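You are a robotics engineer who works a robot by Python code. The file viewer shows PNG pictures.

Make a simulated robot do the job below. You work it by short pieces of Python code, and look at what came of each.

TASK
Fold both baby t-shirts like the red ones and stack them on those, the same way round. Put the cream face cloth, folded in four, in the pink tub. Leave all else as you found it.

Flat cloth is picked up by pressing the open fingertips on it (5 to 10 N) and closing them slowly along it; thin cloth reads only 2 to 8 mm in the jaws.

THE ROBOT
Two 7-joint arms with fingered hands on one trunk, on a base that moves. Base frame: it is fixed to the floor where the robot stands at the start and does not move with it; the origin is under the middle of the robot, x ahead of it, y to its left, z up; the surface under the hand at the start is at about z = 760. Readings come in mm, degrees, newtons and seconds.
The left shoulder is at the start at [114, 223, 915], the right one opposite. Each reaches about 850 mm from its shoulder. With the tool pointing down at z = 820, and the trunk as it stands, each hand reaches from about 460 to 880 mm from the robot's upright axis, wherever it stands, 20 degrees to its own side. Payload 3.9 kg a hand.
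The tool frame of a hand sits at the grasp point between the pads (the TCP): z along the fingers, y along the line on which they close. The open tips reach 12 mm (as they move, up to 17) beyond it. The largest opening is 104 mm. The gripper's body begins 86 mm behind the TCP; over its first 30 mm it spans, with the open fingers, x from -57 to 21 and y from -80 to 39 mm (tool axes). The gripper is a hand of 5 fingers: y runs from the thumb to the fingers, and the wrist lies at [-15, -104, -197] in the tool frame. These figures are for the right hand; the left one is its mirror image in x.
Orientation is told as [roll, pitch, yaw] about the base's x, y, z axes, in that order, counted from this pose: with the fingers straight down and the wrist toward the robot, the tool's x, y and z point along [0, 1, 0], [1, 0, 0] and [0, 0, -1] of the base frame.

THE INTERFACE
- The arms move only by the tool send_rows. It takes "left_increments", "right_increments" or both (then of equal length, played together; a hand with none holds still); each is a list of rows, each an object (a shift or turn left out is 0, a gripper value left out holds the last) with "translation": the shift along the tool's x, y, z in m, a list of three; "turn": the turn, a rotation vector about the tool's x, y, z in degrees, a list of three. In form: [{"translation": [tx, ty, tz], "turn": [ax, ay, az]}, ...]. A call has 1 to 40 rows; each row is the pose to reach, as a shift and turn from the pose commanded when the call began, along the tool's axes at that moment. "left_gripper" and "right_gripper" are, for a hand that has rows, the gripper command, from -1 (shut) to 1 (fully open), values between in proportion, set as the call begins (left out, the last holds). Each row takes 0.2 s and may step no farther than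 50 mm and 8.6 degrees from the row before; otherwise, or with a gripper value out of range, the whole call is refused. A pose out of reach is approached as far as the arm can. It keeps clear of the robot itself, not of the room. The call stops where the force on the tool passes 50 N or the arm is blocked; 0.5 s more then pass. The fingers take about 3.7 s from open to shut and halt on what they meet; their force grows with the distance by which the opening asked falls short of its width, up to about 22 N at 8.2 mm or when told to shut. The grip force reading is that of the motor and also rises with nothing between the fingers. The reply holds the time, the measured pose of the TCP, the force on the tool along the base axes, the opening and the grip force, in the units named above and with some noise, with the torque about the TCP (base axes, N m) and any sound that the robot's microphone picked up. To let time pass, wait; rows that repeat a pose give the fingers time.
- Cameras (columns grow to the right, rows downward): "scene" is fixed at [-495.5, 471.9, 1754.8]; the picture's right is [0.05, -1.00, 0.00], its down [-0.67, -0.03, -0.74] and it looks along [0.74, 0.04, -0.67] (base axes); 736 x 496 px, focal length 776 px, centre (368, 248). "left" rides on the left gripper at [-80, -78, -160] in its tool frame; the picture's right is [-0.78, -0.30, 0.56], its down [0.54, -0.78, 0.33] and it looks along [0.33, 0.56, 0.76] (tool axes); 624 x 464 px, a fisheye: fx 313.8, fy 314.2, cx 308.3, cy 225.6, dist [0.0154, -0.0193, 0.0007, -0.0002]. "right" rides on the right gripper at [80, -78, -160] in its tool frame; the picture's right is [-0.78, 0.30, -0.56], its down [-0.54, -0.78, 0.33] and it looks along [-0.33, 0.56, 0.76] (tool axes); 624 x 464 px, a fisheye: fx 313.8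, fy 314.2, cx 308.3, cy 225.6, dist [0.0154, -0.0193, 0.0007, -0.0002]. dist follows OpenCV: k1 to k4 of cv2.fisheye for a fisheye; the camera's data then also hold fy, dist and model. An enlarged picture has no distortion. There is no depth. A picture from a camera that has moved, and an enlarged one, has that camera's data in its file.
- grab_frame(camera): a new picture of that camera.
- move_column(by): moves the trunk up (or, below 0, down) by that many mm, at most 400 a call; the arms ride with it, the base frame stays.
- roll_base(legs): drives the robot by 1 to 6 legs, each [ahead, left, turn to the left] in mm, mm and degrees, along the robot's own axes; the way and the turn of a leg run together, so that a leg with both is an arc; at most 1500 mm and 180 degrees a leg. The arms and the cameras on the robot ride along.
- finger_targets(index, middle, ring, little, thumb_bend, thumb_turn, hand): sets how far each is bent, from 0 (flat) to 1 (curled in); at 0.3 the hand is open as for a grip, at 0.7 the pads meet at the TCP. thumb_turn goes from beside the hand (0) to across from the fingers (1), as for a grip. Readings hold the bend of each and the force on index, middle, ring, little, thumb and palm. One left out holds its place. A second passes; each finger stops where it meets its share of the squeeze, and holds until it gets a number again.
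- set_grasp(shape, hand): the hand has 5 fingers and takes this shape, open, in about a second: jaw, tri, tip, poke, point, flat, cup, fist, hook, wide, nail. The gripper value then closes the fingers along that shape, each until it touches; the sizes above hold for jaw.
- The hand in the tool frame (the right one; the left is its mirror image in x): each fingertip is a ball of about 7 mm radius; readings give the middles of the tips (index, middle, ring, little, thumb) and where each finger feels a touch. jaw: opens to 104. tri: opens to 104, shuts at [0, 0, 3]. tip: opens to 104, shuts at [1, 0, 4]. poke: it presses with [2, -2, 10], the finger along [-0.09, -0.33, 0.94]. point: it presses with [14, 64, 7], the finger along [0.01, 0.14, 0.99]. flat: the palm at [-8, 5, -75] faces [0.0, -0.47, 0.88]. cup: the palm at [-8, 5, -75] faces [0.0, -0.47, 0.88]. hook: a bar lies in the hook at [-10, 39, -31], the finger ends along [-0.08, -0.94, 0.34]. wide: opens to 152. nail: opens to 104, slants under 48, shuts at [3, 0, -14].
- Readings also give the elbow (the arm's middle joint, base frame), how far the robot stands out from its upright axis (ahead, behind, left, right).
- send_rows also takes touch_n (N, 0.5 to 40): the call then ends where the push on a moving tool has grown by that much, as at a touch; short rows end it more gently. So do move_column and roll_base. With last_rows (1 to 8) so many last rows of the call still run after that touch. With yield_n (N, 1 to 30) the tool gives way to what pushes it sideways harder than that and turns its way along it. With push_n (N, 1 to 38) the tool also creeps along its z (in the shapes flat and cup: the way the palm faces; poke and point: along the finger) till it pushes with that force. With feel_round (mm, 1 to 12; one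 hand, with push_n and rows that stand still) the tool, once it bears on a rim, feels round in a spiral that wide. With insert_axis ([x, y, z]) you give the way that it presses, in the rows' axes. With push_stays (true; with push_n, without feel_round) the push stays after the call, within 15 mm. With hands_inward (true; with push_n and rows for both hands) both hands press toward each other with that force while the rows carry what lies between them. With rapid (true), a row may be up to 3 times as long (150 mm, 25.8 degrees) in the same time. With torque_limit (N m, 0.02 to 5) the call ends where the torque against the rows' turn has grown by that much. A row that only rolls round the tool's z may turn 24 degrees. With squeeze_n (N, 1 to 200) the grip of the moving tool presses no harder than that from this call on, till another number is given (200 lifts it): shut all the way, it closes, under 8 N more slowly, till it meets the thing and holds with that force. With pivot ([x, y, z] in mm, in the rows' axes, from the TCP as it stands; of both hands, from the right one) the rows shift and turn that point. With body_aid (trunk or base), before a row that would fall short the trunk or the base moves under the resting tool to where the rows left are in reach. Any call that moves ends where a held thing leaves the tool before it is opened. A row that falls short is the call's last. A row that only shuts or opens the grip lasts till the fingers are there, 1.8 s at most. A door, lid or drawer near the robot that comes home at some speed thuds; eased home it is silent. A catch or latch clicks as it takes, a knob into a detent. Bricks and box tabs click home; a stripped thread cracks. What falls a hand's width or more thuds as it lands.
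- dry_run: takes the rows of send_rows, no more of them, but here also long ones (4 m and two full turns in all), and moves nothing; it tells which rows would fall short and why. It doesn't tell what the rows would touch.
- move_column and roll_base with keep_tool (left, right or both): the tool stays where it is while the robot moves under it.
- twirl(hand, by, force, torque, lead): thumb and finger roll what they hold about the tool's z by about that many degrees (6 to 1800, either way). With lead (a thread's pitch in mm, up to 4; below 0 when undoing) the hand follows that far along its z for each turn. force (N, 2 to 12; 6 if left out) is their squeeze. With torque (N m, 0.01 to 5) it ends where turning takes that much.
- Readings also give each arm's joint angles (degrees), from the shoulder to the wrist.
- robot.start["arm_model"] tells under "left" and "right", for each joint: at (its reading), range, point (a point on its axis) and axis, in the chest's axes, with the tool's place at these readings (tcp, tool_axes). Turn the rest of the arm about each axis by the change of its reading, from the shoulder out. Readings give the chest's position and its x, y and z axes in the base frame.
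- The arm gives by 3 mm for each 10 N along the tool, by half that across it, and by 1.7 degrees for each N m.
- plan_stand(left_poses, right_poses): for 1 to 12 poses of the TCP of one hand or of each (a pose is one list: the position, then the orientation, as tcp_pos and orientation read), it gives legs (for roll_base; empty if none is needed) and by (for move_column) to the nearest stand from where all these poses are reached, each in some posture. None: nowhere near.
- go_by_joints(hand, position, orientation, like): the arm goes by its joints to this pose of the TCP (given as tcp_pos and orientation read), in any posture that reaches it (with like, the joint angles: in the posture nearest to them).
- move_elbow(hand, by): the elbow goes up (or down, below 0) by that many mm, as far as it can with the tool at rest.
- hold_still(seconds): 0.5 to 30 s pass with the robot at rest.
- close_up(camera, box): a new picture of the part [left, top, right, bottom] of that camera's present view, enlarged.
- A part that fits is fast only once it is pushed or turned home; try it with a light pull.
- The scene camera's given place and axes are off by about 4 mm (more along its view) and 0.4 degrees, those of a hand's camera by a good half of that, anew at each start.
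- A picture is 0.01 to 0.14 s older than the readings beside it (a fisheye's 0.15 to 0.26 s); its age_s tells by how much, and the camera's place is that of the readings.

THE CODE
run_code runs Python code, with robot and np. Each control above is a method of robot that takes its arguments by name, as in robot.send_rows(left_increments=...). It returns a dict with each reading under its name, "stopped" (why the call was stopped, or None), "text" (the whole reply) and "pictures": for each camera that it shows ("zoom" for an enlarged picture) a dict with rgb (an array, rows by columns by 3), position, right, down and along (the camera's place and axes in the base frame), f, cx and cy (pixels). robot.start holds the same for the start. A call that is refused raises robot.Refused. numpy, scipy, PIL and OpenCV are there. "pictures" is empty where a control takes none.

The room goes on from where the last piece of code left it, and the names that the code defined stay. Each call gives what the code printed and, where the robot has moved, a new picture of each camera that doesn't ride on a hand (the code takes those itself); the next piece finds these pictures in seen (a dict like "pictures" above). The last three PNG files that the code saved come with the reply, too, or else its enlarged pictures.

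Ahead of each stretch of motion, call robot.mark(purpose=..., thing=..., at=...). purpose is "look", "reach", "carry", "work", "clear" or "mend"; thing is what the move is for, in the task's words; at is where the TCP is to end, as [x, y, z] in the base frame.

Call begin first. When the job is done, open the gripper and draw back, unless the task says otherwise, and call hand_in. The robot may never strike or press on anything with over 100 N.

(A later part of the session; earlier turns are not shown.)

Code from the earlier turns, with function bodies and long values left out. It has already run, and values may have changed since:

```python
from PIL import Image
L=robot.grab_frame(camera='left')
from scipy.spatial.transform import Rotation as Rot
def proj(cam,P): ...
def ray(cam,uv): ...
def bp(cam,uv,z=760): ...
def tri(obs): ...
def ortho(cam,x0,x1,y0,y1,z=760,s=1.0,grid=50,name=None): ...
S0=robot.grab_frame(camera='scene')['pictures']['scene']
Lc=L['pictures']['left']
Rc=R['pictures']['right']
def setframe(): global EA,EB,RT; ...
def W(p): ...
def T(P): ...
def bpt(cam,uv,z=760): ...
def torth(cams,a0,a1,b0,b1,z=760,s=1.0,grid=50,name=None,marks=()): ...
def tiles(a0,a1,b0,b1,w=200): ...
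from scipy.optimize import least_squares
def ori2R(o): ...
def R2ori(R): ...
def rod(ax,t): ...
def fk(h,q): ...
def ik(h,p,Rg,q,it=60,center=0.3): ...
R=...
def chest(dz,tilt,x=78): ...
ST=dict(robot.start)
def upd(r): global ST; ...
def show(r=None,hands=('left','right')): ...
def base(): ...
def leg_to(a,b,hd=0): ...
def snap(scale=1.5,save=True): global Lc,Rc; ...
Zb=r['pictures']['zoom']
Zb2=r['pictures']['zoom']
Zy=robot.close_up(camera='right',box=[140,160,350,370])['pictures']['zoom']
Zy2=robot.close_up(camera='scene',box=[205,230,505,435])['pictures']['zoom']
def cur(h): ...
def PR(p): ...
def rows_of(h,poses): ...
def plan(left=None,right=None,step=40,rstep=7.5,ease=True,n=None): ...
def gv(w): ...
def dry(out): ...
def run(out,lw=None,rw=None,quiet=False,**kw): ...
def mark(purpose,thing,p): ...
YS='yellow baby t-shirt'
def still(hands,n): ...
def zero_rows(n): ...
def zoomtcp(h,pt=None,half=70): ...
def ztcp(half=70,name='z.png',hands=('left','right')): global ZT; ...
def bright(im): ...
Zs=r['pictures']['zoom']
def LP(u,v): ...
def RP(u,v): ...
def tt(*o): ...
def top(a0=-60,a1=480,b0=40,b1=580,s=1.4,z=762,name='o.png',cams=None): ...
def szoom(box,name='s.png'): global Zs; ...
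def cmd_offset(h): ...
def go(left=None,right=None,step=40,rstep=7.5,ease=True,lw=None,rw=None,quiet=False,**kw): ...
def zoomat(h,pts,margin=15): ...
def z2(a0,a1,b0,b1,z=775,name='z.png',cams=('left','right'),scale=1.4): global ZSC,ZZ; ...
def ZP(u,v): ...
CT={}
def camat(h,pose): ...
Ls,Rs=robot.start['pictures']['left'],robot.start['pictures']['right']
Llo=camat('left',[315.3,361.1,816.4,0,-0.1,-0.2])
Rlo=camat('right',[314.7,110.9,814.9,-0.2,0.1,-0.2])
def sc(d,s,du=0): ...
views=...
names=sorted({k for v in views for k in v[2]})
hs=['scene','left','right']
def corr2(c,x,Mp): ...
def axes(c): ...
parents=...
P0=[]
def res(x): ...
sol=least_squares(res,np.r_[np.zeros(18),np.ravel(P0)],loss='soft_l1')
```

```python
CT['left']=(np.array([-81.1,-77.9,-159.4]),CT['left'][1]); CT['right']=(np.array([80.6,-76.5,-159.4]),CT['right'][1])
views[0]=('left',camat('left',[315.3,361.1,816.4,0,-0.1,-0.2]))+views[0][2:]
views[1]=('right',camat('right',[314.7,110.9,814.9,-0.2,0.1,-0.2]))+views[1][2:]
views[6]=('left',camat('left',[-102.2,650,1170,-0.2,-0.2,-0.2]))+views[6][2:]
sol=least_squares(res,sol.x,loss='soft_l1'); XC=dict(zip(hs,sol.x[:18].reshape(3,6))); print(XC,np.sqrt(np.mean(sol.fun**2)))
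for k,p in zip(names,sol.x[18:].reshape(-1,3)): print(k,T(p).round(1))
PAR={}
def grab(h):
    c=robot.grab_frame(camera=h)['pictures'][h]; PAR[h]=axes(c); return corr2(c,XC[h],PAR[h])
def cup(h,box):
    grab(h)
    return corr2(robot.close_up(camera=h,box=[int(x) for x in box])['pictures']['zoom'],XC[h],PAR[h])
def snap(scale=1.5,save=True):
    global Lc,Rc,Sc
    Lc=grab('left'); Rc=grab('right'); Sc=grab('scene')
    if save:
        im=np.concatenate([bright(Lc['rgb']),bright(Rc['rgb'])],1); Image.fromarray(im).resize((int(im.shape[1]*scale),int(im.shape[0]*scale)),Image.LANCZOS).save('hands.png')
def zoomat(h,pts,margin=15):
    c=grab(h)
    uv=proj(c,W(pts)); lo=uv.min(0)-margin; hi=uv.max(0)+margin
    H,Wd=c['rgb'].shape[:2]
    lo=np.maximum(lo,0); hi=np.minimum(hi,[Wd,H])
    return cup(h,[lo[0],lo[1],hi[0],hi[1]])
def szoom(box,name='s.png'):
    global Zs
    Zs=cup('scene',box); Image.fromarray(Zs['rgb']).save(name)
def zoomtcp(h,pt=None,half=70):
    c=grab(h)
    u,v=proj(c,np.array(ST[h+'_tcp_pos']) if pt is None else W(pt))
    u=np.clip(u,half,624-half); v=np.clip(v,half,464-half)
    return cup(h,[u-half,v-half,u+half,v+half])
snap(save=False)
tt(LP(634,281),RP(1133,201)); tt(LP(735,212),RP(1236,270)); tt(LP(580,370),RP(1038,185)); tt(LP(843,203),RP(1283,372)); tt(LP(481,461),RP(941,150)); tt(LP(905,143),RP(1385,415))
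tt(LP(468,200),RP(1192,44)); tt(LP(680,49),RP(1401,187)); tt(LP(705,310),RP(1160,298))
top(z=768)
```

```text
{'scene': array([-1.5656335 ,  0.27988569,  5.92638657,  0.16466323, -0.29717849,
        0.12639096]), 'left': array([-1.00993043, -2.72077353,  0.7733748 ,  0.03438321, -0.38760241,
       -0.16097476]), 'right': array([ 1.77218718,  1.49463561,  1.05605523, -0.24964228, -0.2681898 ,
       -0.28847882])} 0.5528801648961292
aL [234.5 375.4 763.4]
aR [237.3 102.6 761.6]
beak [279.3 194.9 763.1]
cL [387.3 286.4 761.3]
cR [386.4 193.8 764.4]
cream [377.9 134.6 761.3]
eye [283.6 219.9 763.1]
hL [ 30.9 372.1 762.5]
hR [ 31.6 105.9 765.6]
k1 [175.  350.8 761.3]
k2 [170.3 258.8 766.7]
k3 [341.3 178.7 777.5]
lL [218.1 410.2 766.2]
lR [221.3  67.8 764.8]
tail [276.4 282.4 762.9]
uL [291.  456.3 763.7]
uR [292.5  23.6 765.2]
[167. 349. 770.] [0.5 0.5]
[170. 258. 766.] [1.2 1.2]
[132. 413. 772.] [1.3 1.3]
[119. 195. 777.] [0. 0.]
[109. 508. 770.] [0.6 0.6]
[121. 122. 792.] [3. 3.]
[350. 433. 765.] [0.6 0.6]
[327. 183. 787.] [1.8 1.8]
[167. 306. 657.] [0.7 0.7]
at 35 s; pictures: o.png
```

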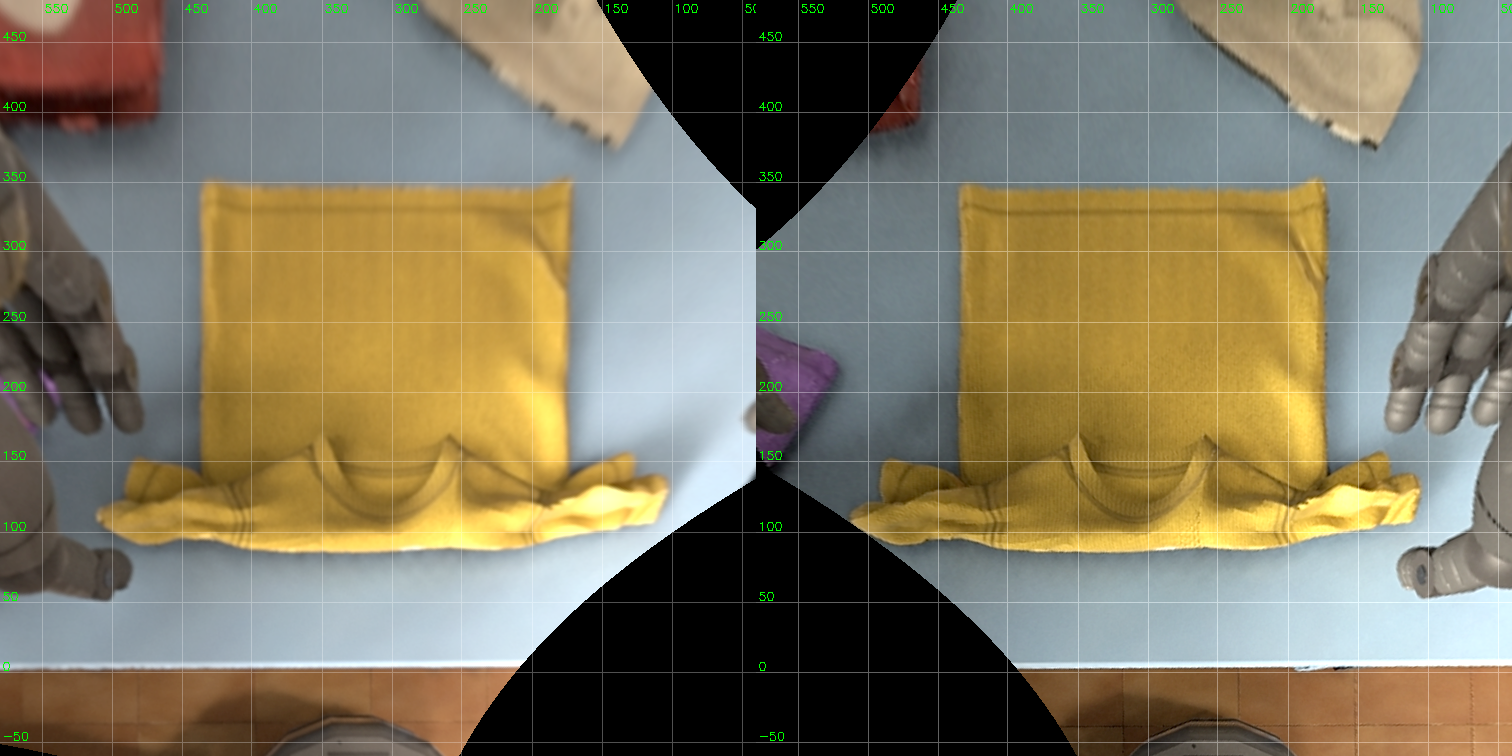

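```python
mark('mend',YS,[125,367,779])
r=go(left=[[190,380,830,-8,0,-16],[212,367,790,-10,0,-20],[200,367,778],[125,367,779]],right=[[190,230,830,8,0,16],[212,243,790,10,0,20],[200,243,777],[125,243,778]],step=25)
snap()
```

```text
t 38.1 stopped None
left tab [124.6 367.6 778.5] ori [-10.    0.  -19.6] F [0.1, -0.5, 0.2] w 46.1 gf 0.1 ff [0.0, 0.0, 0.1, 0.0, 0.0, 0.0] q [31, 33, -50, 98, 34, -57, 32]
right tab [126.1 243.2 777.7] ori [ 9.9 -0.3 20.3] F [0.1, 0.2, 0.0] w 46.1 gf 0.1 ff [0.0, 0.1, 0.0, 0.0, 0.0, 0.0] q [64, 29, -96, 94, -148, 45, -110]
at 38 s; pictures: scene, hands.png
```

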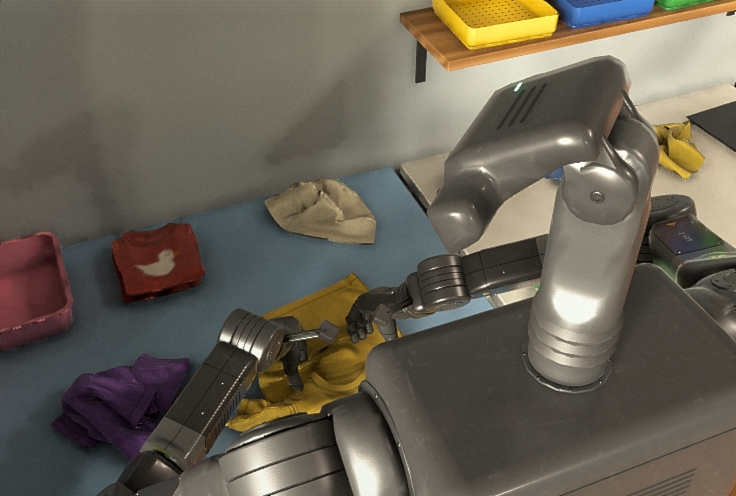

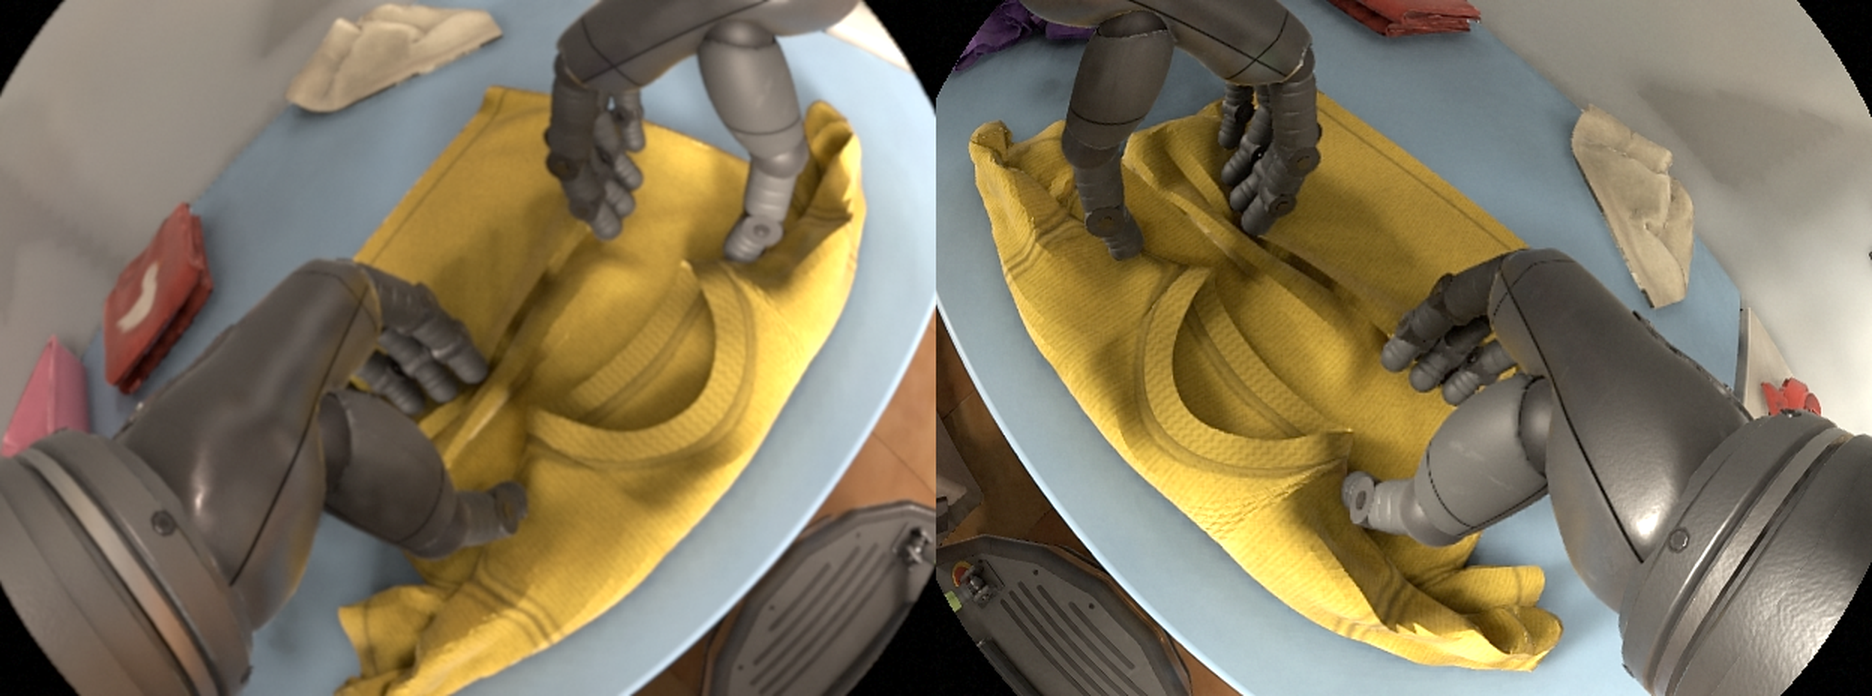

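```python
top(z=768,cams=(Lc,Rc),a0=-60,a1=400,b0=60,b1=560,s=1.6)
tt(LP(685,260),RP(1352,430)); tt(LP(529,408),RP(1206,268)); tt(LP(488,87),(Sc,(353,272)))
szoom([190,240,430,440])
```

```text
[115. 250. 771.] [0.5 0.5]
[120. 345. 768.] [0.8 0.8]
[316. 202. 769.] [1.6 1.6]
at 38 s; pictures: o.png, s.png
```

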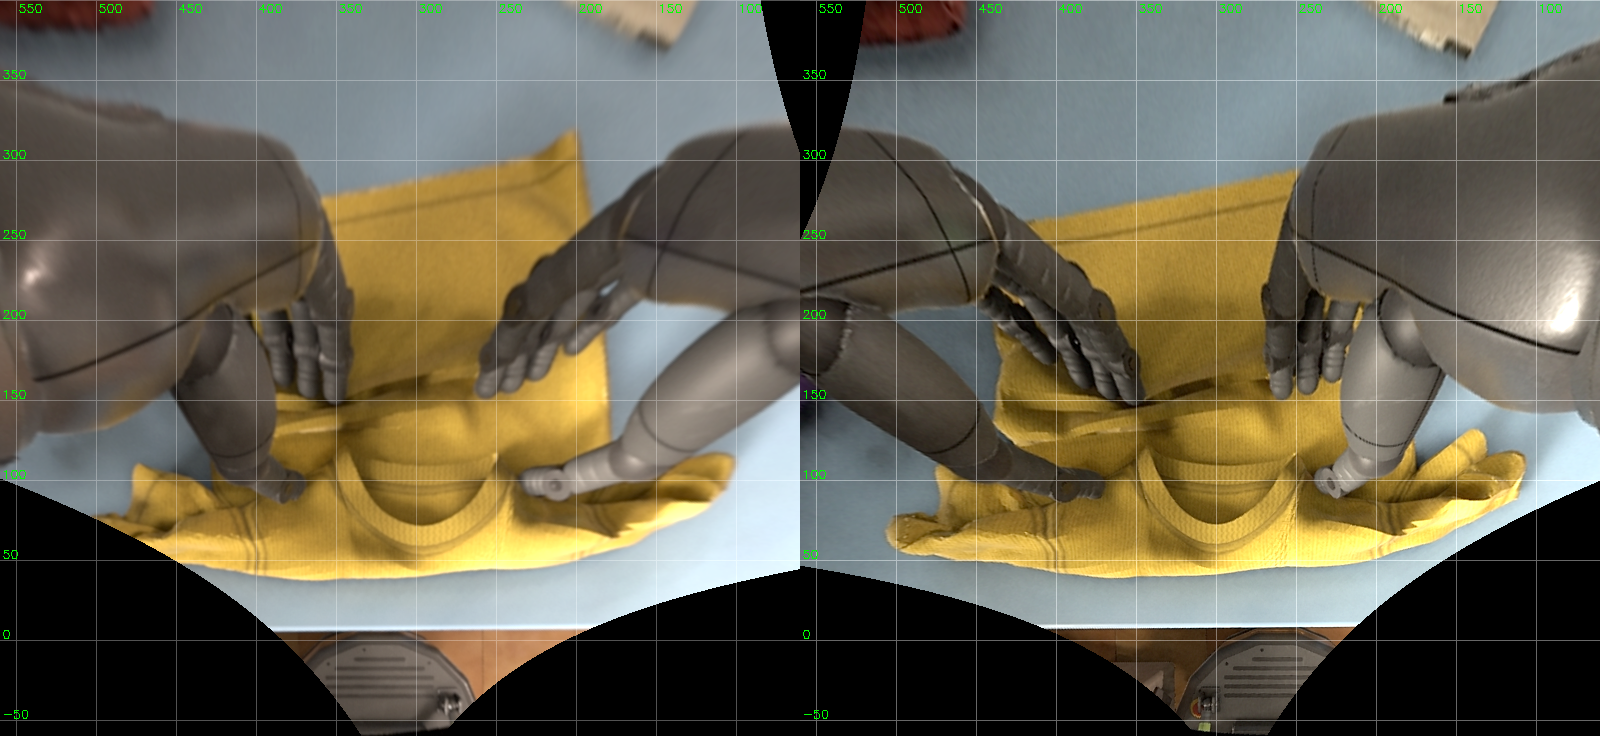

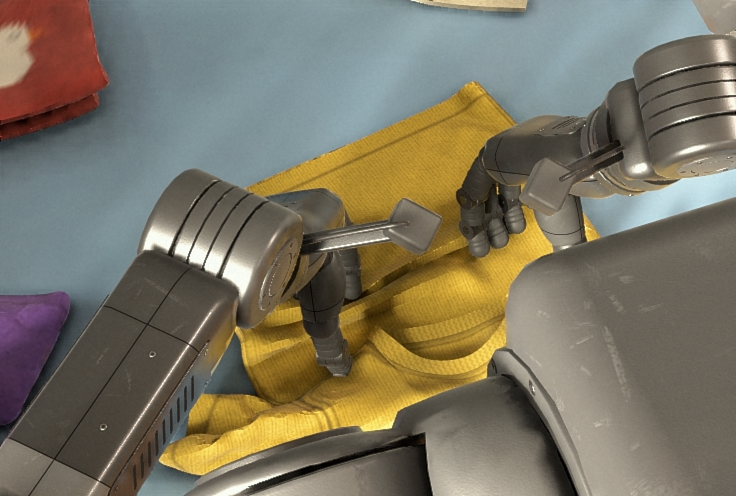

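```python
def tips(h,pose=None):
    if pose is None: p=np.array(ST[h+'_tcp_pos']); Rr=ori2R(ST[h+'_orientation'])
    else: p,Rr=PR(np.array(pose,float))
    return T(p+np.array(ST[h+'_fingertips'])@Rr.T).round(1)
mark('mend',YS,[110,380,777])
r=go(left=[[124,370,797],[111,381,797,-10,8,-12]],right=[[124,238,797],[108,217,797,10,8,12]],step=10,lw=14,rw=14)
print(tips('left'),tips('right'))
snap(); top(z=770,a0=-20,a1=220,b0=150,b1=450,s=2.6)
```

```text
t 40.0 stopped None
left tab [111.1 381.5 796.8] ori [ -9.9   8.3 -12. ] F [0.1, -0.6, 0.1] w 13.7 gf 0.2 ff [0.0, 0.1, 0.1, 0.0, 0.1, 0.1] q [33, 33, -48, 101, 35, -70, 40]
right tab [108.  216.8 796.8] ori [10.   8.4 12.1] F [0.2, 0.1, -0.1] w 14.8 gf 0.0 ff [0.0, 0.1, 0.0, 0.0, 0.0, 0.0] q [67, 32, -95, 98, -138, 55, -108]
[[122.8 371.5 792. ]
 [125.7 388.2 789.1]
 [129.9 405.5 789.5]
 [136.  421.1 798.9]
 [ 98.5 383.  795.8]] [[119.2 225.4 791.8]
 [123.  209.7 788.9]
 [126.5 191.9 790. ]
 [134.  176.8 799.6]
 [ 95.9 214.5 796.4]]
at 40 s; pictures: scene, hands.png, o.png
```

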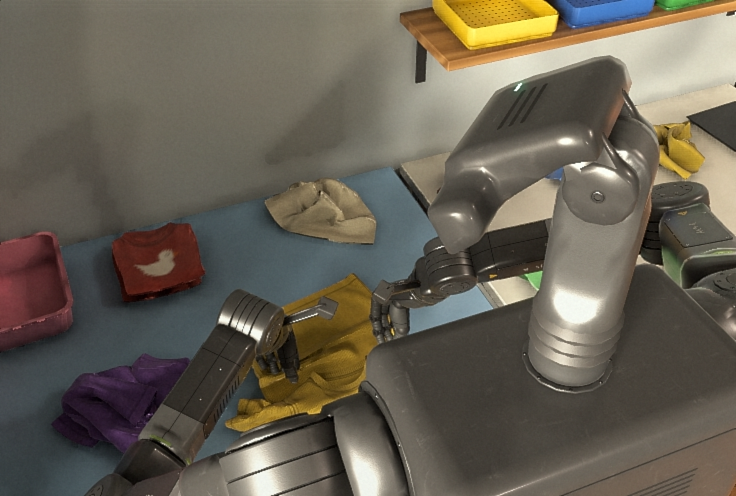

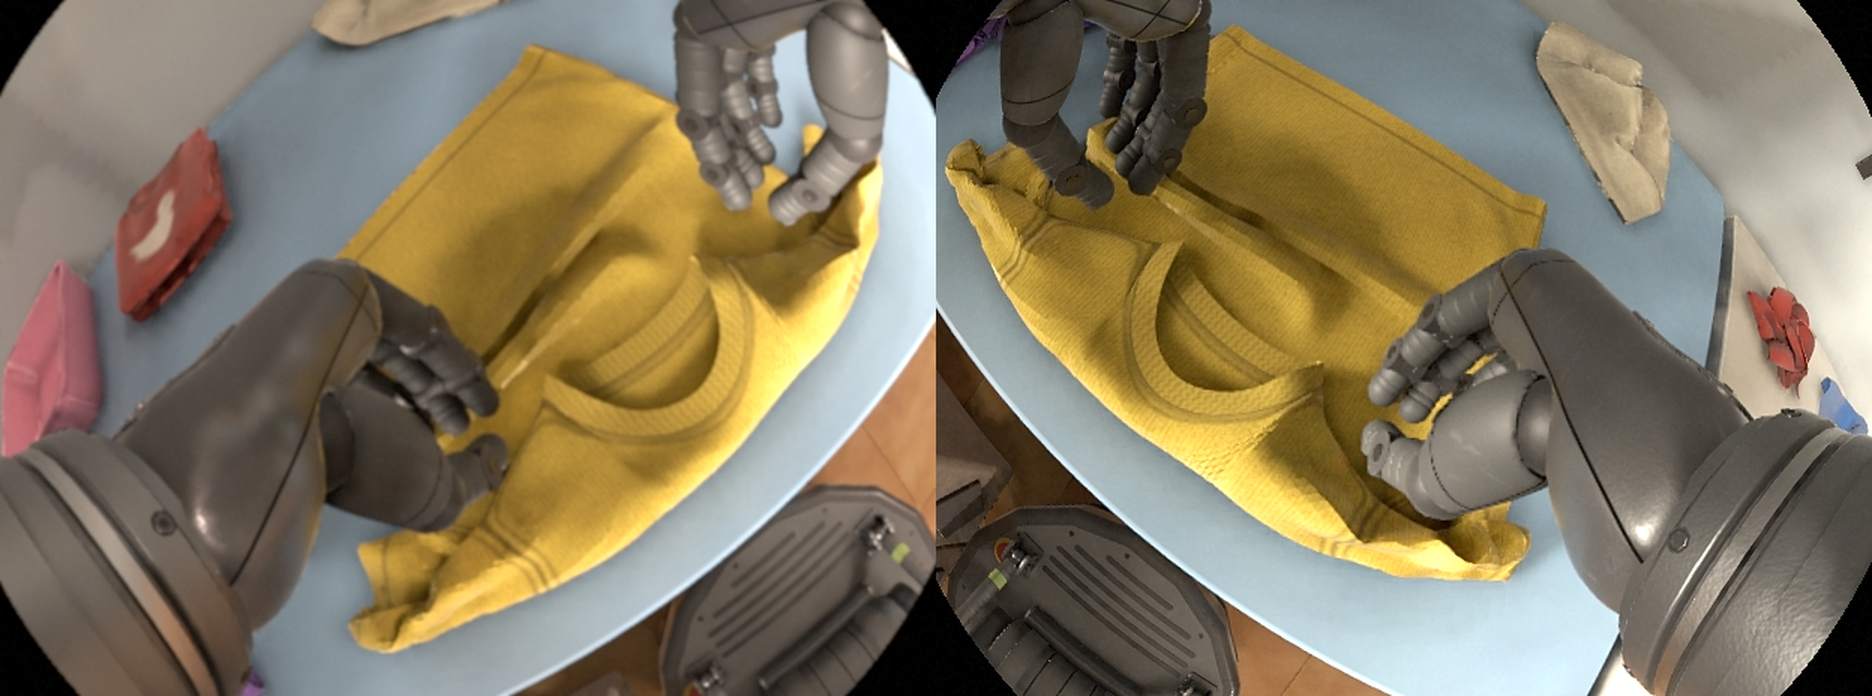

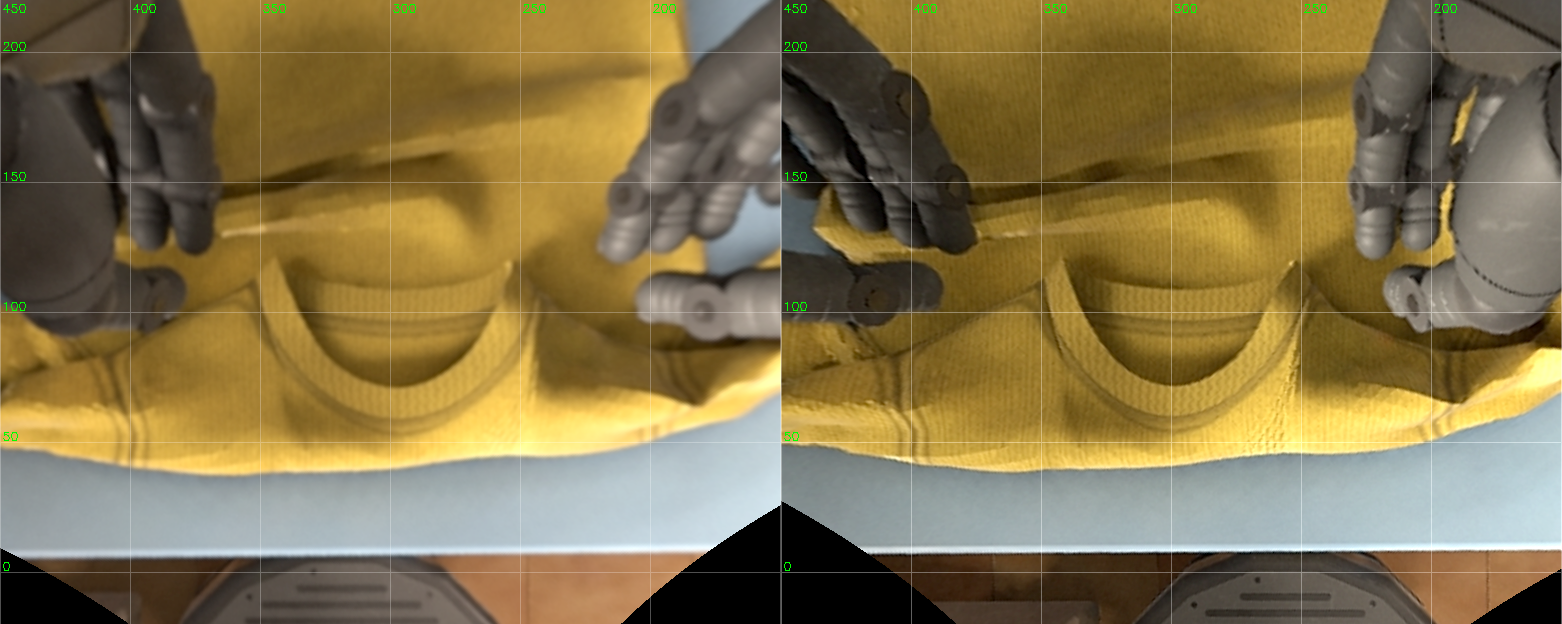

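```python
r=go(left=[[115,378,778,-10,2,-12]],right=[[112,222,777,10,2,12]],step=12)
print(tips('left'),tips('right'))
# open with the fingers standing still: the TCP follows half of the opening
def pinpath(h,w0,w1,pitch1,n,press=1.5):
    c=cur(h); sx=1 if h=='left' else -1; out=[]
    loc=lambda w: np.array([sx*11,7+w/2,4])
    F=c[:3]+ori2R(c[3:])@loc(w0); F[2]=760+7+2.5-press
    for t in np.arange(1,n+1)/n:
        o=c[3:].copy(); o[1]=c[4]+(pitch1-c[4])*t
        out.append(np.r_[F-ori2R(o)@loc(w0+(w1-w0)*t),o])
    return np.array(out)
P={h:pinpath(h,14,64,7,5) for h in('left','right')}; print(P['left'].round(1)); print(dry(P)[:40])
r=run(P,lw=64,rw=64); print(tips('left'),tips('right')); snap()
```

```text
t 41.0 stopped None
left tab [114.9 378.  778. ] ori [-10.    2.1 -12.1] F [-0.5, -0.7, 1.9] w 13.3 gf 0.1 ff [0.0, 0.0, 0.1, 0.0, 0.0, 0.0] q [28, 33, -48, 101, 28, -62, 41]
right tab [111.7 222.2 776.9] ori [ 9.9  1.8 11.9] F [0.2, -0.1, 0.2] w 13.3 gf 0.0 ff [0.1, 0.1, 0.0, 0.1, 0.1, 0.0] q [62, 32, -96, 98, -151, 52, -101]
[[127.  367.9 774.7]
 [130.3 384.6 771.7]
 [134.4 401.8 772.1]
 [139.6 417.6 781.8]
 [100.1 380.8 776. ]] [[123.5 230.8 773.4]
 [127.5 215.1 770.6]
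 [130.9 197.3 771.6]
 [137.2 182.  781.7]
 [ 96.4 219.8 774.5]]
[[110.1 379.  774.9 -10.    3.1 -12.1]
 [105.3 380.  775.5 -10.    4.1 -12.1]
 [100.6 381.  776.4 -10.    5.  -12.1]
 [ 95.9 382.1 777.4 -10.    6.  -12.1]
 [ 91.2 383.1 778.6 -10.    7.  -12.1]]
every row is in reach
left fingertips at
t 43.4 stopped None
left tab [ 91.8 382.5 780.7] ori [-10.    6.4 -12.2] F [0.5, -0.9, 4.1] w 64.8 gf 0.1 ff [0.0, 0.1, 0.1, 0.0, 0.0, 0.0] q [28, 34, -48, 104, 31, -66, 41]
right tab [ 87.  217.9 779.1] ori [ 9.9  6.8 11.7] F [-0.5, -0.1, 2.1] w 61.6 gf 0.0 ff [0.0, 0.0, 0.0, 0.1, 0.0, 0.1] q [63, 33, -96, 101, -145, 55, -102]
[[127.8 367.5 773.3]
 [131.2 385.  770.2]
 [136.5 401.9 772.4]
 [141.7 417.1 781. ]
 [ 52.  390.2 782.4]] [[123.2 232.5 772. ]
 [125.6 214.  769.6]
 [129.6 198.7 770. ]
 [134.7 183.7 778.8]
 [ 47.6 210.1 780.7]]
at 44 s; pictures: scene, hands.png
```

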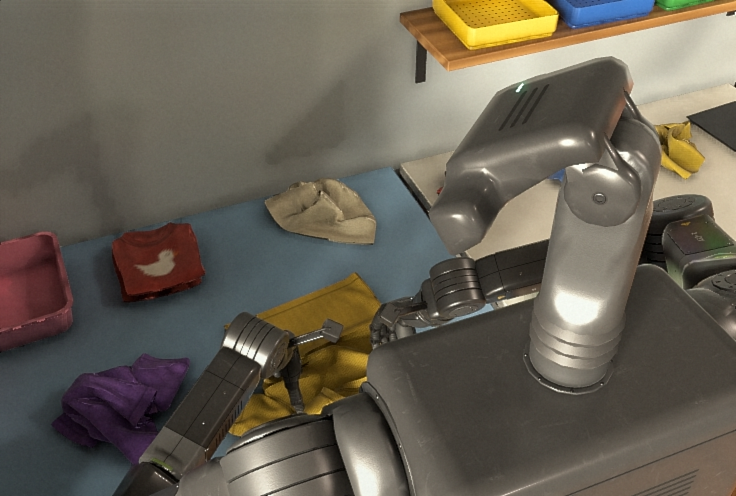

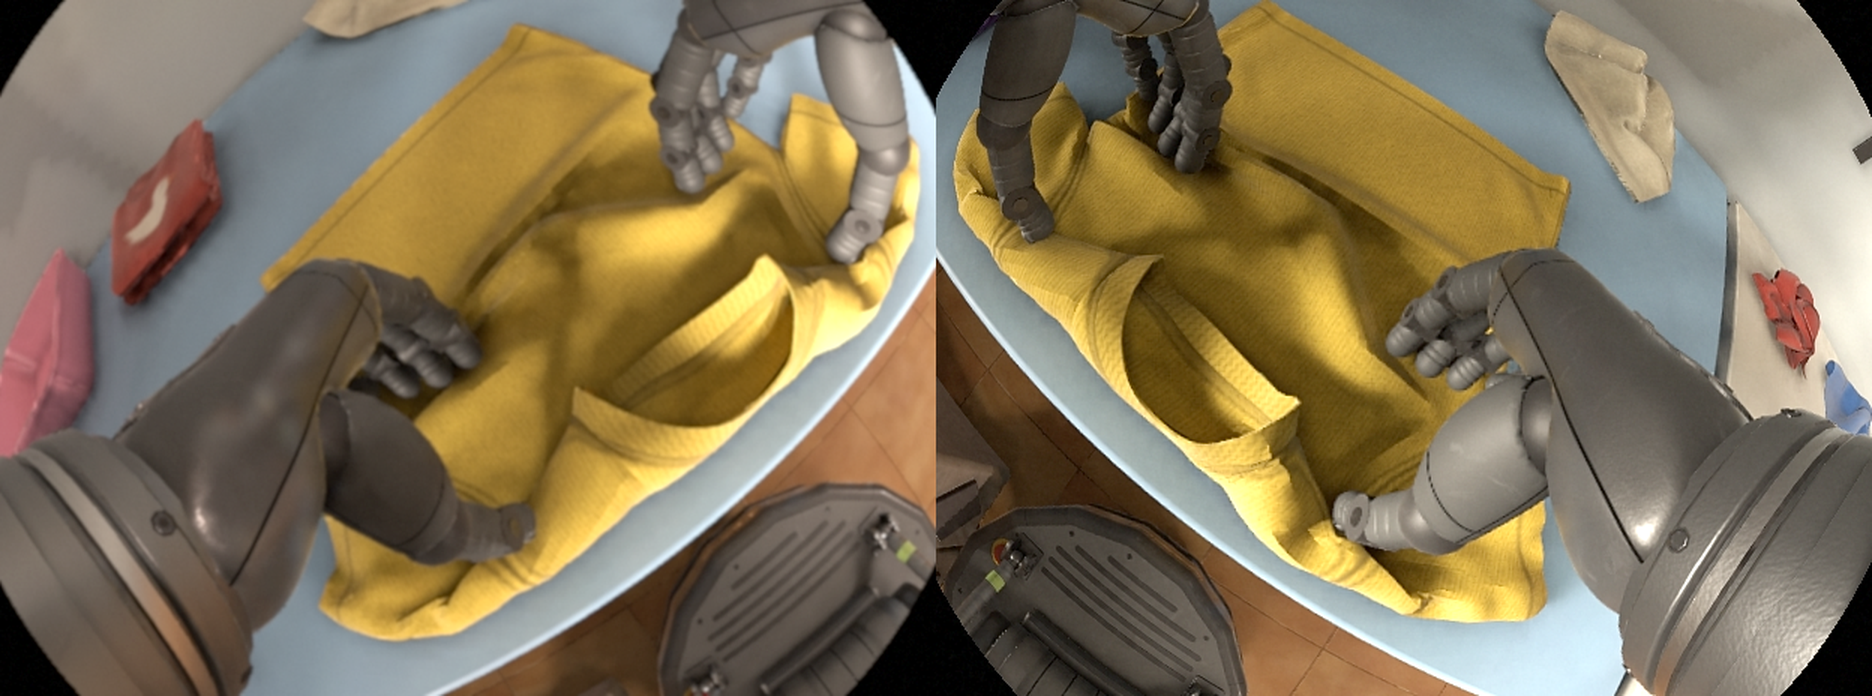

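```python
P={h:pinpath(h,64,104,5,4,press=2.0) for h in('left','right')}
r=run(P,lw=104,rw=104); print(tips('left'),tips('right')); snap()
tt(LP(685,260),RP(1352,430))
```

```text
t 45.0 stopped None
left tab [ 72.5 386.6 779. ] ori [ -9.9   4.7 -12.3] F [1.4, -0.3, 4.6] w 98.3 gf 0.1 ff [0.0, 0.1, 0.0, 0.1, 0.0, 0.0] q [25, 37, -48, 108, 28, -65, 43]
right tab [ 68.1 213.6 779. ] ori [10.2  4.9 11.8] F [0.7, 0.3, 3.0] w 98.3 gf 0.0 ff [0.0, 0.1, 0.1, 0.0, 0.1, 0.0] q [61, 35, -96, 106, -151, 56, -99]
[[126.5 368.9 772.1]
 [137.9 383.2 769.8]
 [141.4 400.1 769.9]
 [138.6 419.3 786.7]
 [ 12.6 399.7 782.7]] [[123.8 231.7 772.5]
 [135.  216.5 768.1]
 [131.1 199.3 769.2]
 [130.4 181.8 783.3]
 [ 10.5 202.1 781.8]]
[125. 202. 614.] [12.8 12.8]
at 46 s; pictures: scene, hands.png
```

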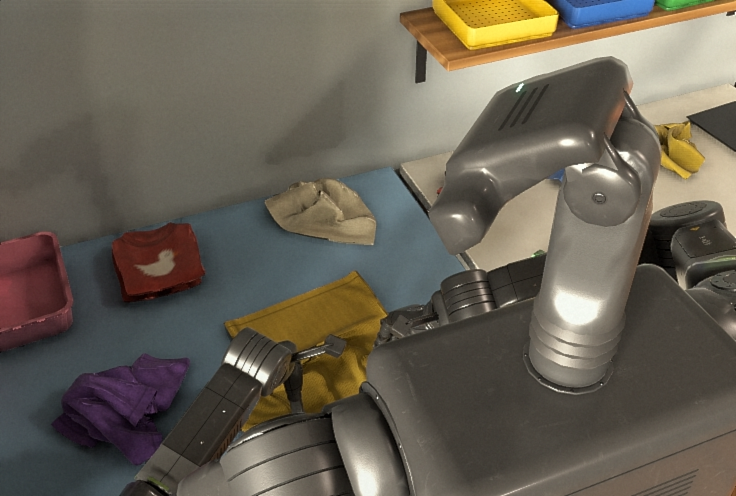

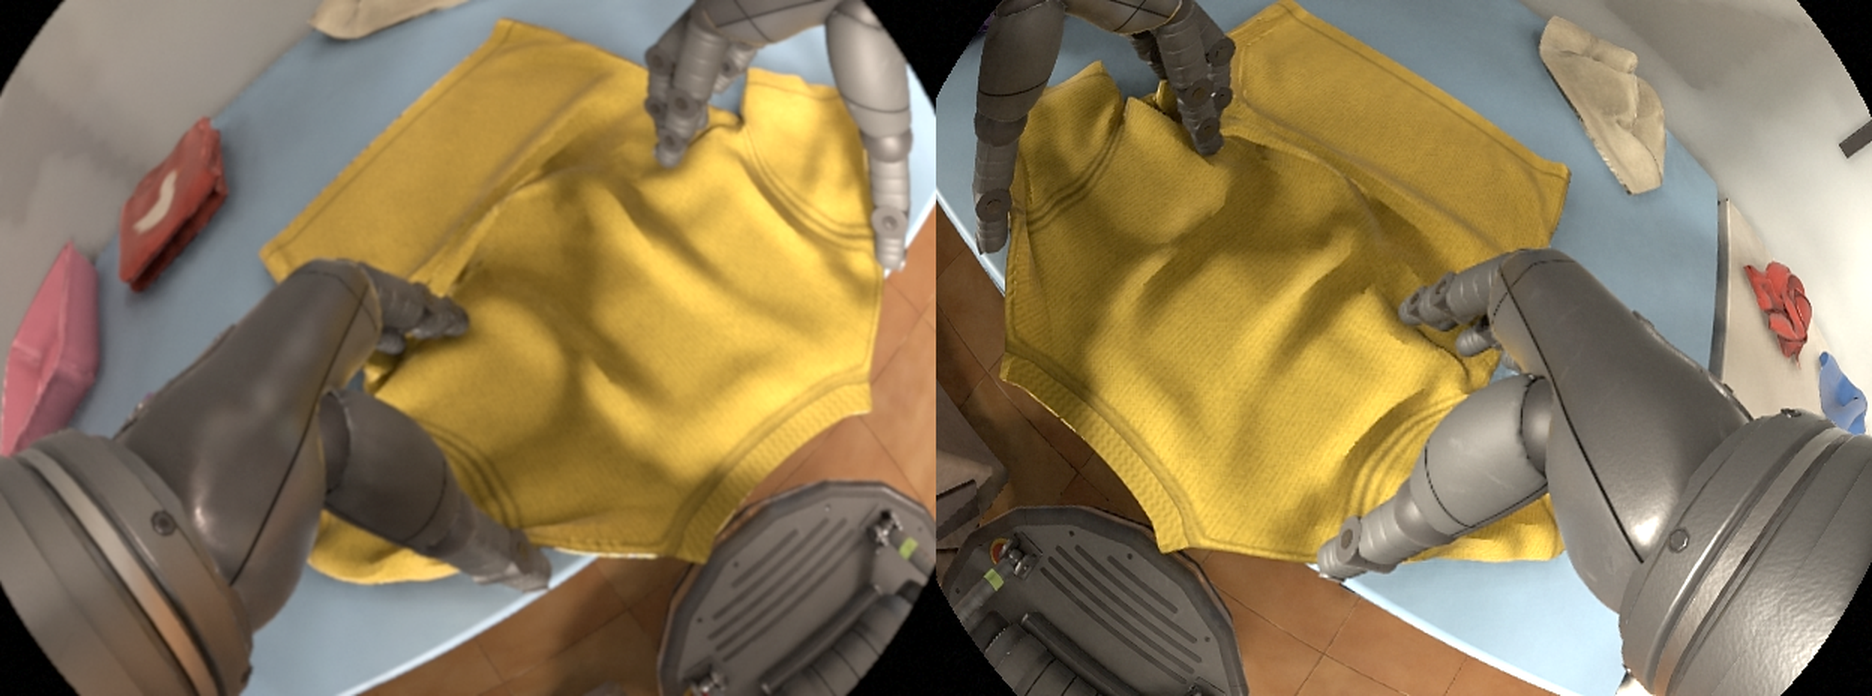

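```python
mark('mend',YS,[190,430,880])
r=go(left=[[78,390,815,-8,3,-10],[190,430,880,0,0,0]],right=[[75,210,815,8,3,10],[200,190,880,0,0,0]],step=30,lw=None,rw=None)
snap(); top(z=765)
```

```text
t 48.3 stopped None
left tab [190.2 431.1 875.8] ori [0.1 0.9 0.1] F [0.0, -0.6, -0.2] w 103.0 gf 0.0 ff [0.1, 0.0, 0.0, 0.1, 0.0, 0.1] q [43, 31, -45, 99, 25, -81, 44]
right tab [200.6 190.6 878.3] ori [-0.3  0.3  0.2] F [0.3, 0.1, -0.3] w 97.9 gf 0.1 ff [0.0, 0.1, 0.0, 0.0, 0.0, 0.0] q [75, 27, -91, 92, -140, 70, -106]
at 48 s; pictures: scene, hands.png, o.png
```

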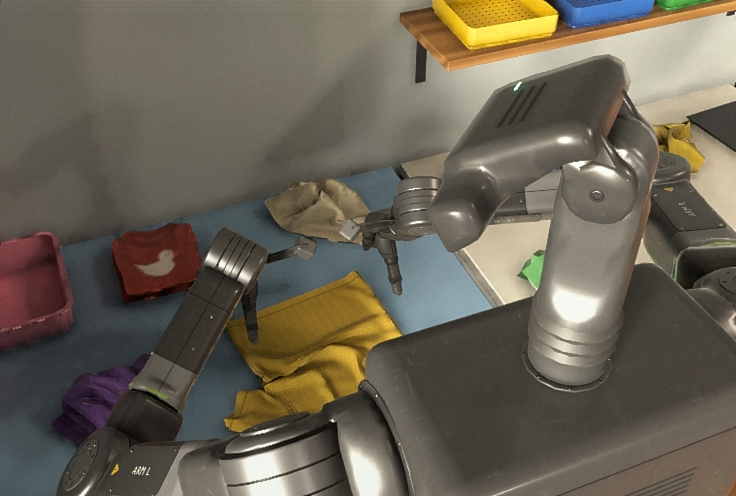

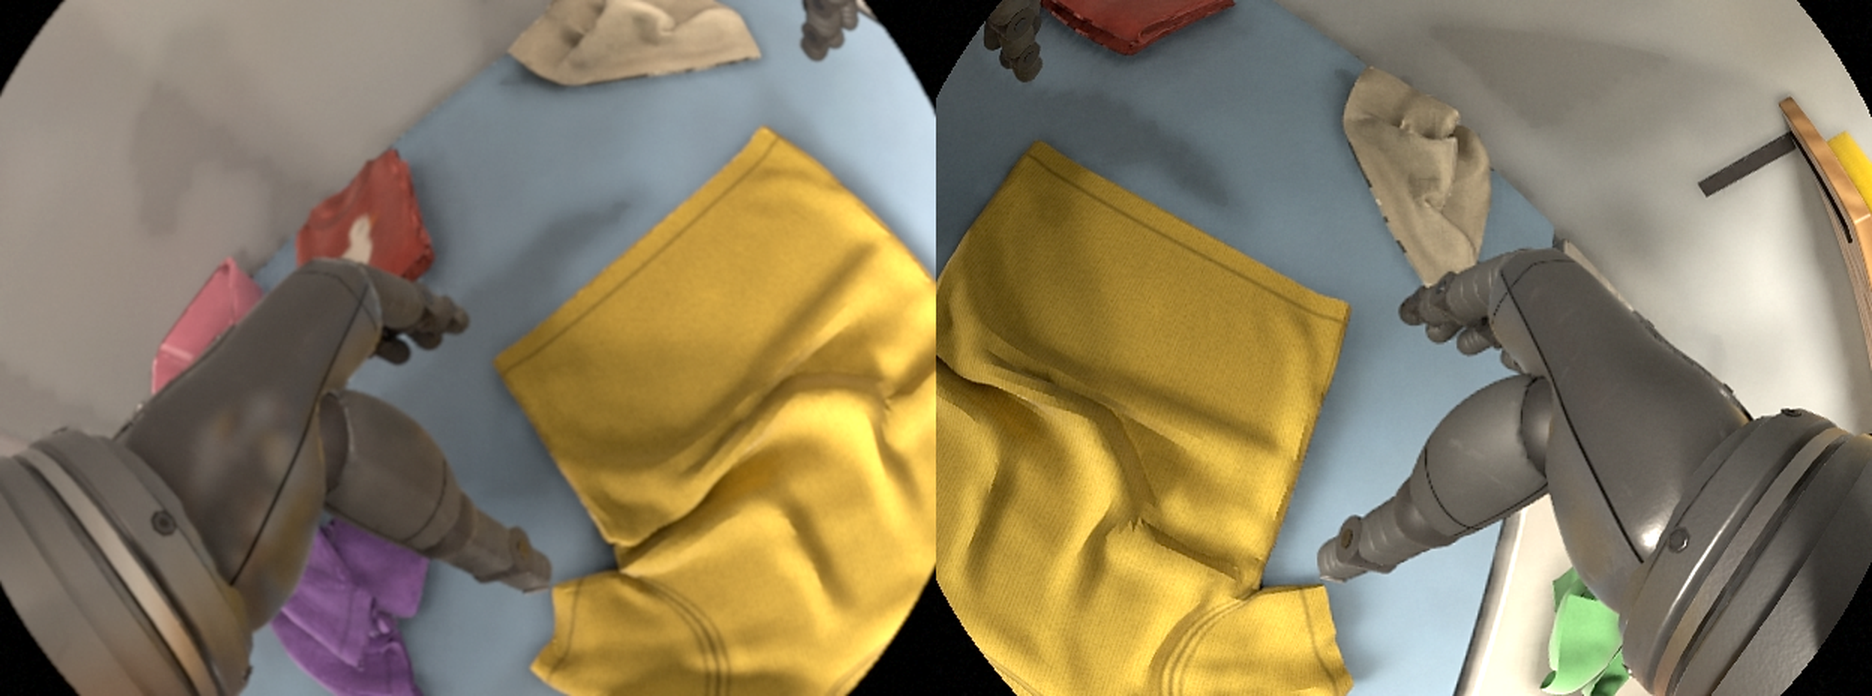

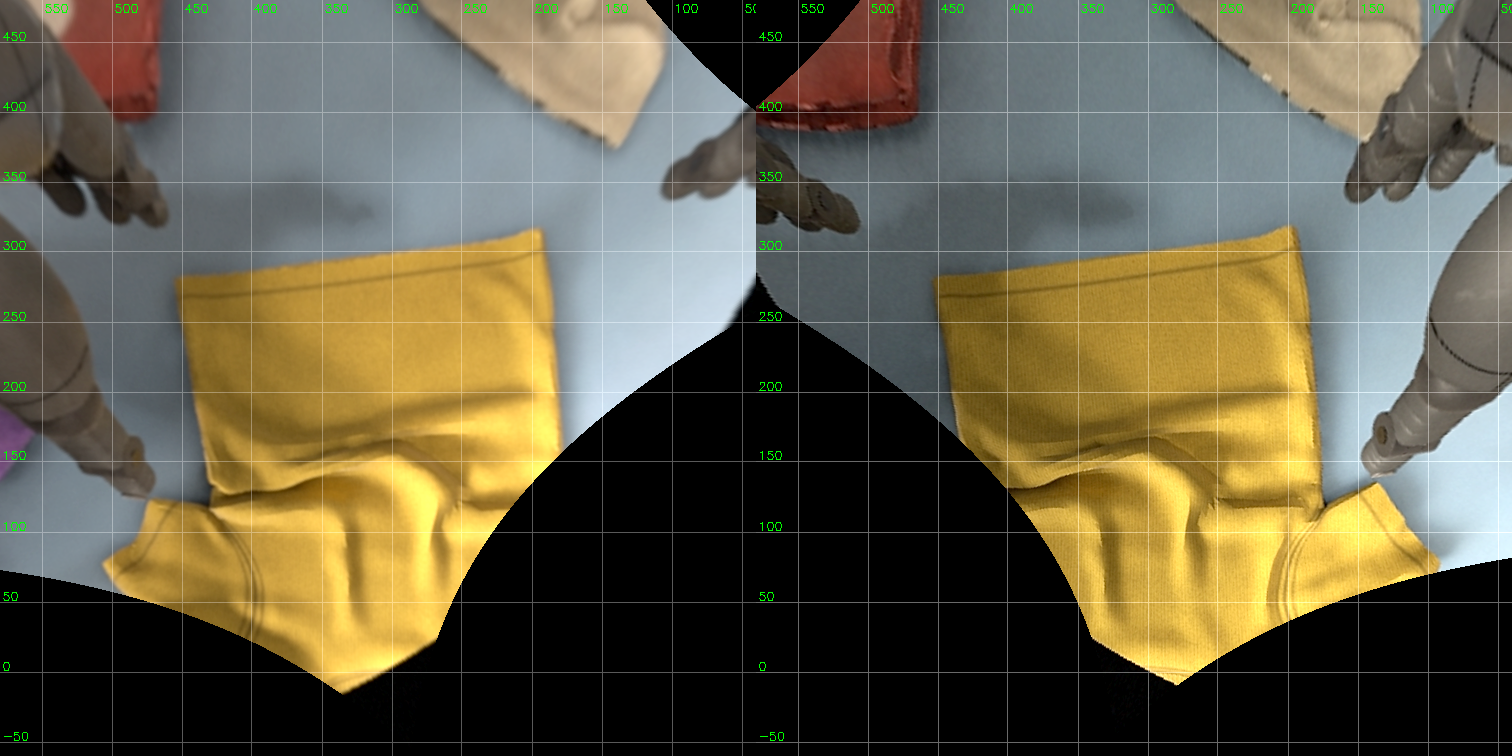

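```python
def chestpose(): return np.array(ST['chest position']),np.array(ST['chest axes']).T
def ikT(h,pose,q=None,it=60,cp=None,center=0.3):
    p,Rr=PR(np.array(pose,float)); c,cr=cp or chestpose()
    q,e,mg,pts=ik(h,cr.T@(p-c),cr.T@Rr,ST[h+'_joint angles'] if q is None else q,it=it,center=center)
    return q,e,mg,T(c+pts@cr.T)
print(T(ST['chest position']))
qr=np.array(ST['right_joint angles']); qf=qr.copy(); qf[4]+=180; qf[5]*=-1; qf[6]+=180
for nm,h,seed in [('L','left',None),('R flipped','right',None),('R other','right',qf)]:
  print(nm)
  s=-1 if h=='left' else 1
  for a,b in [(350,430),(350,320),(350,170),(110,490),(110,300),(110,110)]:
    out=[]
    for yaw in (45,70,90):
        q=seed
        for y in np.linspace(0,yaw,4):
            q,e,mg,pts=ikT(h,[a,b,775,0,0,s*y],q,it=30)
        out.append('%s e%.0f m%.0f'%(q.round().astype(int).tolist(),e,mg))
    print(' ',a,b,' | '.join(out))
```

```text
[-370.95154479  267.16933098 1207.2       ]
L
  350 430 [68, 2, -47, 3, 82, -47, -65] e35 m1 | [68, 4, -45, 6, 85, -58, -88] e59 m4 | [69, 4, -48, 5, 86, -69, -103] e85 m3
  350 320 [67, -5, -69, 6, 97, -39, -53] e38 m4 | [64, 2, -62, 22, 91, -52, -70] e74 m20 | [69, -5, -54, 4, 91, -65, -97] e97 m2
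  350 170 [63, -11, -85, 19, 86, -33, -23] e102 m12 | [65, -18, -67, 3, 97, -45, -70] e118 m1 | [62, -10, -64, 20, 88, -55, -77] e139 m13
  110 490 [37, 53, -58, 96, 66, -42, -12] e0 m48 | [42, 50, -60, 85, 91, -52, -53] e0 m59 | [46, 44, -60, 75, 98, -66, -76] e0 m49
  110 300 [43, 29, -67, 95, 40, -53, 16] e0 m49 | [50, 30, -73, 86, 69, -48, -23] e0 m53 | [53, 26, -72, 76, 87, -56, -53] e0 m49
  110 110 [51, 0, -77, 72, 31, -54, 29] e0 m23 | [56, 1, -79, 65, 60, -47, -10] e0 m24 | [58, -3, -77, 53, 81, -52, -45] e0 m20
R flipped
  350 430 [66, -15, -101, 19, -88, 24, -157] e155 m8 | [65, -14, -78, 19, -83, 33, -163] e274 m9 | [62, -14, -65, 20, -78, 53, -166] e389 m6
  350 320 [67, -13, -82, 8, -81, 33, -172] e179 m0 | [69, -15, -65, 2, -76, 45, -172] e320 m0 | [64, -5, -64, 21, -78, 60, -168] e377 m4
  350 170 [66, 5, -72, 20, -86, 40, -172] e195 m0 | [65, 7, -62, 22, -81, 53, -172] e307 m0 | [69, 1, -55, 5, -78, 66, -172] e409 m0
  110 490 [71, -15, -110, 56, -128, 38, -131] e0 m8 | [71, -14, -109, 47, -91, 30, -172] e53 m0 | [64, -23, -79, 14, -82, 48, -172] e272 m0
  110 300 [74, 18, -111, 89, -140, 36, -126] e0 m24 | [84, 14, -125, 81, -91, 16, -172] e33 m0 | [94, 0, -147, 71, -164, -22, -103] e20 m0
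  110 110 [76, 46, -114, 97, -128, 23, -150] e0 m22 | [98, 28, -147, 88, -159, -13, -115] e41 m0 | [53, 34, -65, 69, -85, 64, -172] e277 m0
R other
  350 430 [63, -15, -99, 20, 95, -29, -15] e142 m8 | [63, -23, -75, 2, 103, -43, -67] e157 m0 | [62, -14, -76, 21, 101, -49, -73] e169 m9
  350 320 [65, -8, -88, 19, 96, -33, -29] e85 m15 | [66, -14, -71, 4, 104, -47, -74] e100 m2 | [65, -5, -74, 23, 103, -52, -80] e113 m18
  350 170 [68, -2, -67, 5, 98, -42, -58] e36 m3 | [69, -3, -62, 2, 101, -57, -85] e74 m0 | [69, -2, -63, 3, 101, -67, -100] e97 m1
  110 490 [57, -13, -86, 56, 36, -48, 34] e0 m10 | [60, -13, -85, 48, 66, -42, -11] e0 m10 | [61, -20, -79, 30, 86, -50, -53] e0 m3
  110 300 [60, 21, -91, 89, 39, -46, 37] e0 m44 | [67, 20, -98, 81, 74, -35, -8] e0 m43 | [65, 17, -92, 71, 97, -44, -48] e0 m40
  110 110 [62, 48, -94, 97, 56, -32, 16] e0 m47 | [66, 46, -96, 87, 98, -34, -41] e0 m51 | [63, 41, -88, 78, 109, -51, -70] e0 m55
at 48 s; pictures: none, as the robot has not moved
```

```python
p=tt((Zb,(355,240)),(Zb2,(352,175)))
B0=np.array([-421.2,266.7,0])
for z in (150,p[2]):
    print(z,[ (bpt(Zb2,uv,z)-B0)[:2].round().tolist() for uv in [(490,92),(530,110),(560,180),(545,270),(500,345),(410,412),(345,442),(270,438),(222,370),(222,320),(255,245),(330,165),(390,115),(440,95)]])
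print('sofa foot',bpt(Zb2,(363,72),0),bpt(Zb2,(363,72),40),bpt(Zb2,(5,510),40))
print('leg foot',bpt(Zb,(370,82),0),bpt(Zb,(170,175),0),bpt(Zy,(212,545),0))
for uv in [(481,391),(508,383),(493,430)]:
    d=ray(S0,uv); 
    for a in (20,50):
        t=(a-T(S0['position'])[0])/(d@EA); print(T(S0['position']+t*d).round(),end=' ')
    print()
```

```text
[-342.  456.  266.] [6.5 6.5]
150 [[269.0, 43.0], [259.0, -73.0], [135.0, -236.0], [-36.0, -298.0], [-163.0, -269.0], [-258.0, -151.0], [-294.0, -66.0], [-289.0, 52.0], [-216.0, 181.0], [-161.0, 230.0], [-66.0, 263.0], [64.0, 245.0], [169.0, 209.0], [231.0, 143.0]]
266.0886658564462 [[277.0, 53.0], [268.0, -53.0], [156.0, -200.0], [2.0, -257.0], [-113.0, -230.0], [-200.0, -123.0], [-232.0, -47.0], [-227.0, 60.0], [-162.0, 177.0], [-111.0, 221.0], [-25.0, 252.0], [92.0, 235.0], [187.0, 202.0], [243.0, 142.0]]
sofa foot [-207.5946189   599.22583478    0.        ] [-203.43163059  593.57959382   40.        ] [-832.98075642  586.25577426   40.        ]
leg foot [27.44099246 43.01445779  0.        ] [ 25.34061518 885.7061334    0.        ] [45.4853448  53.17689936  0.        ]
[ 20.  75. 702.] [ 50.  54. 655.] 
[ 20.  23. 698.] [ 50.  -1. 652.] 
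[ 20.  36. 569.] [ 50.  13. 517.]
at 48 s; pictures: none, as the robot has not moved
```

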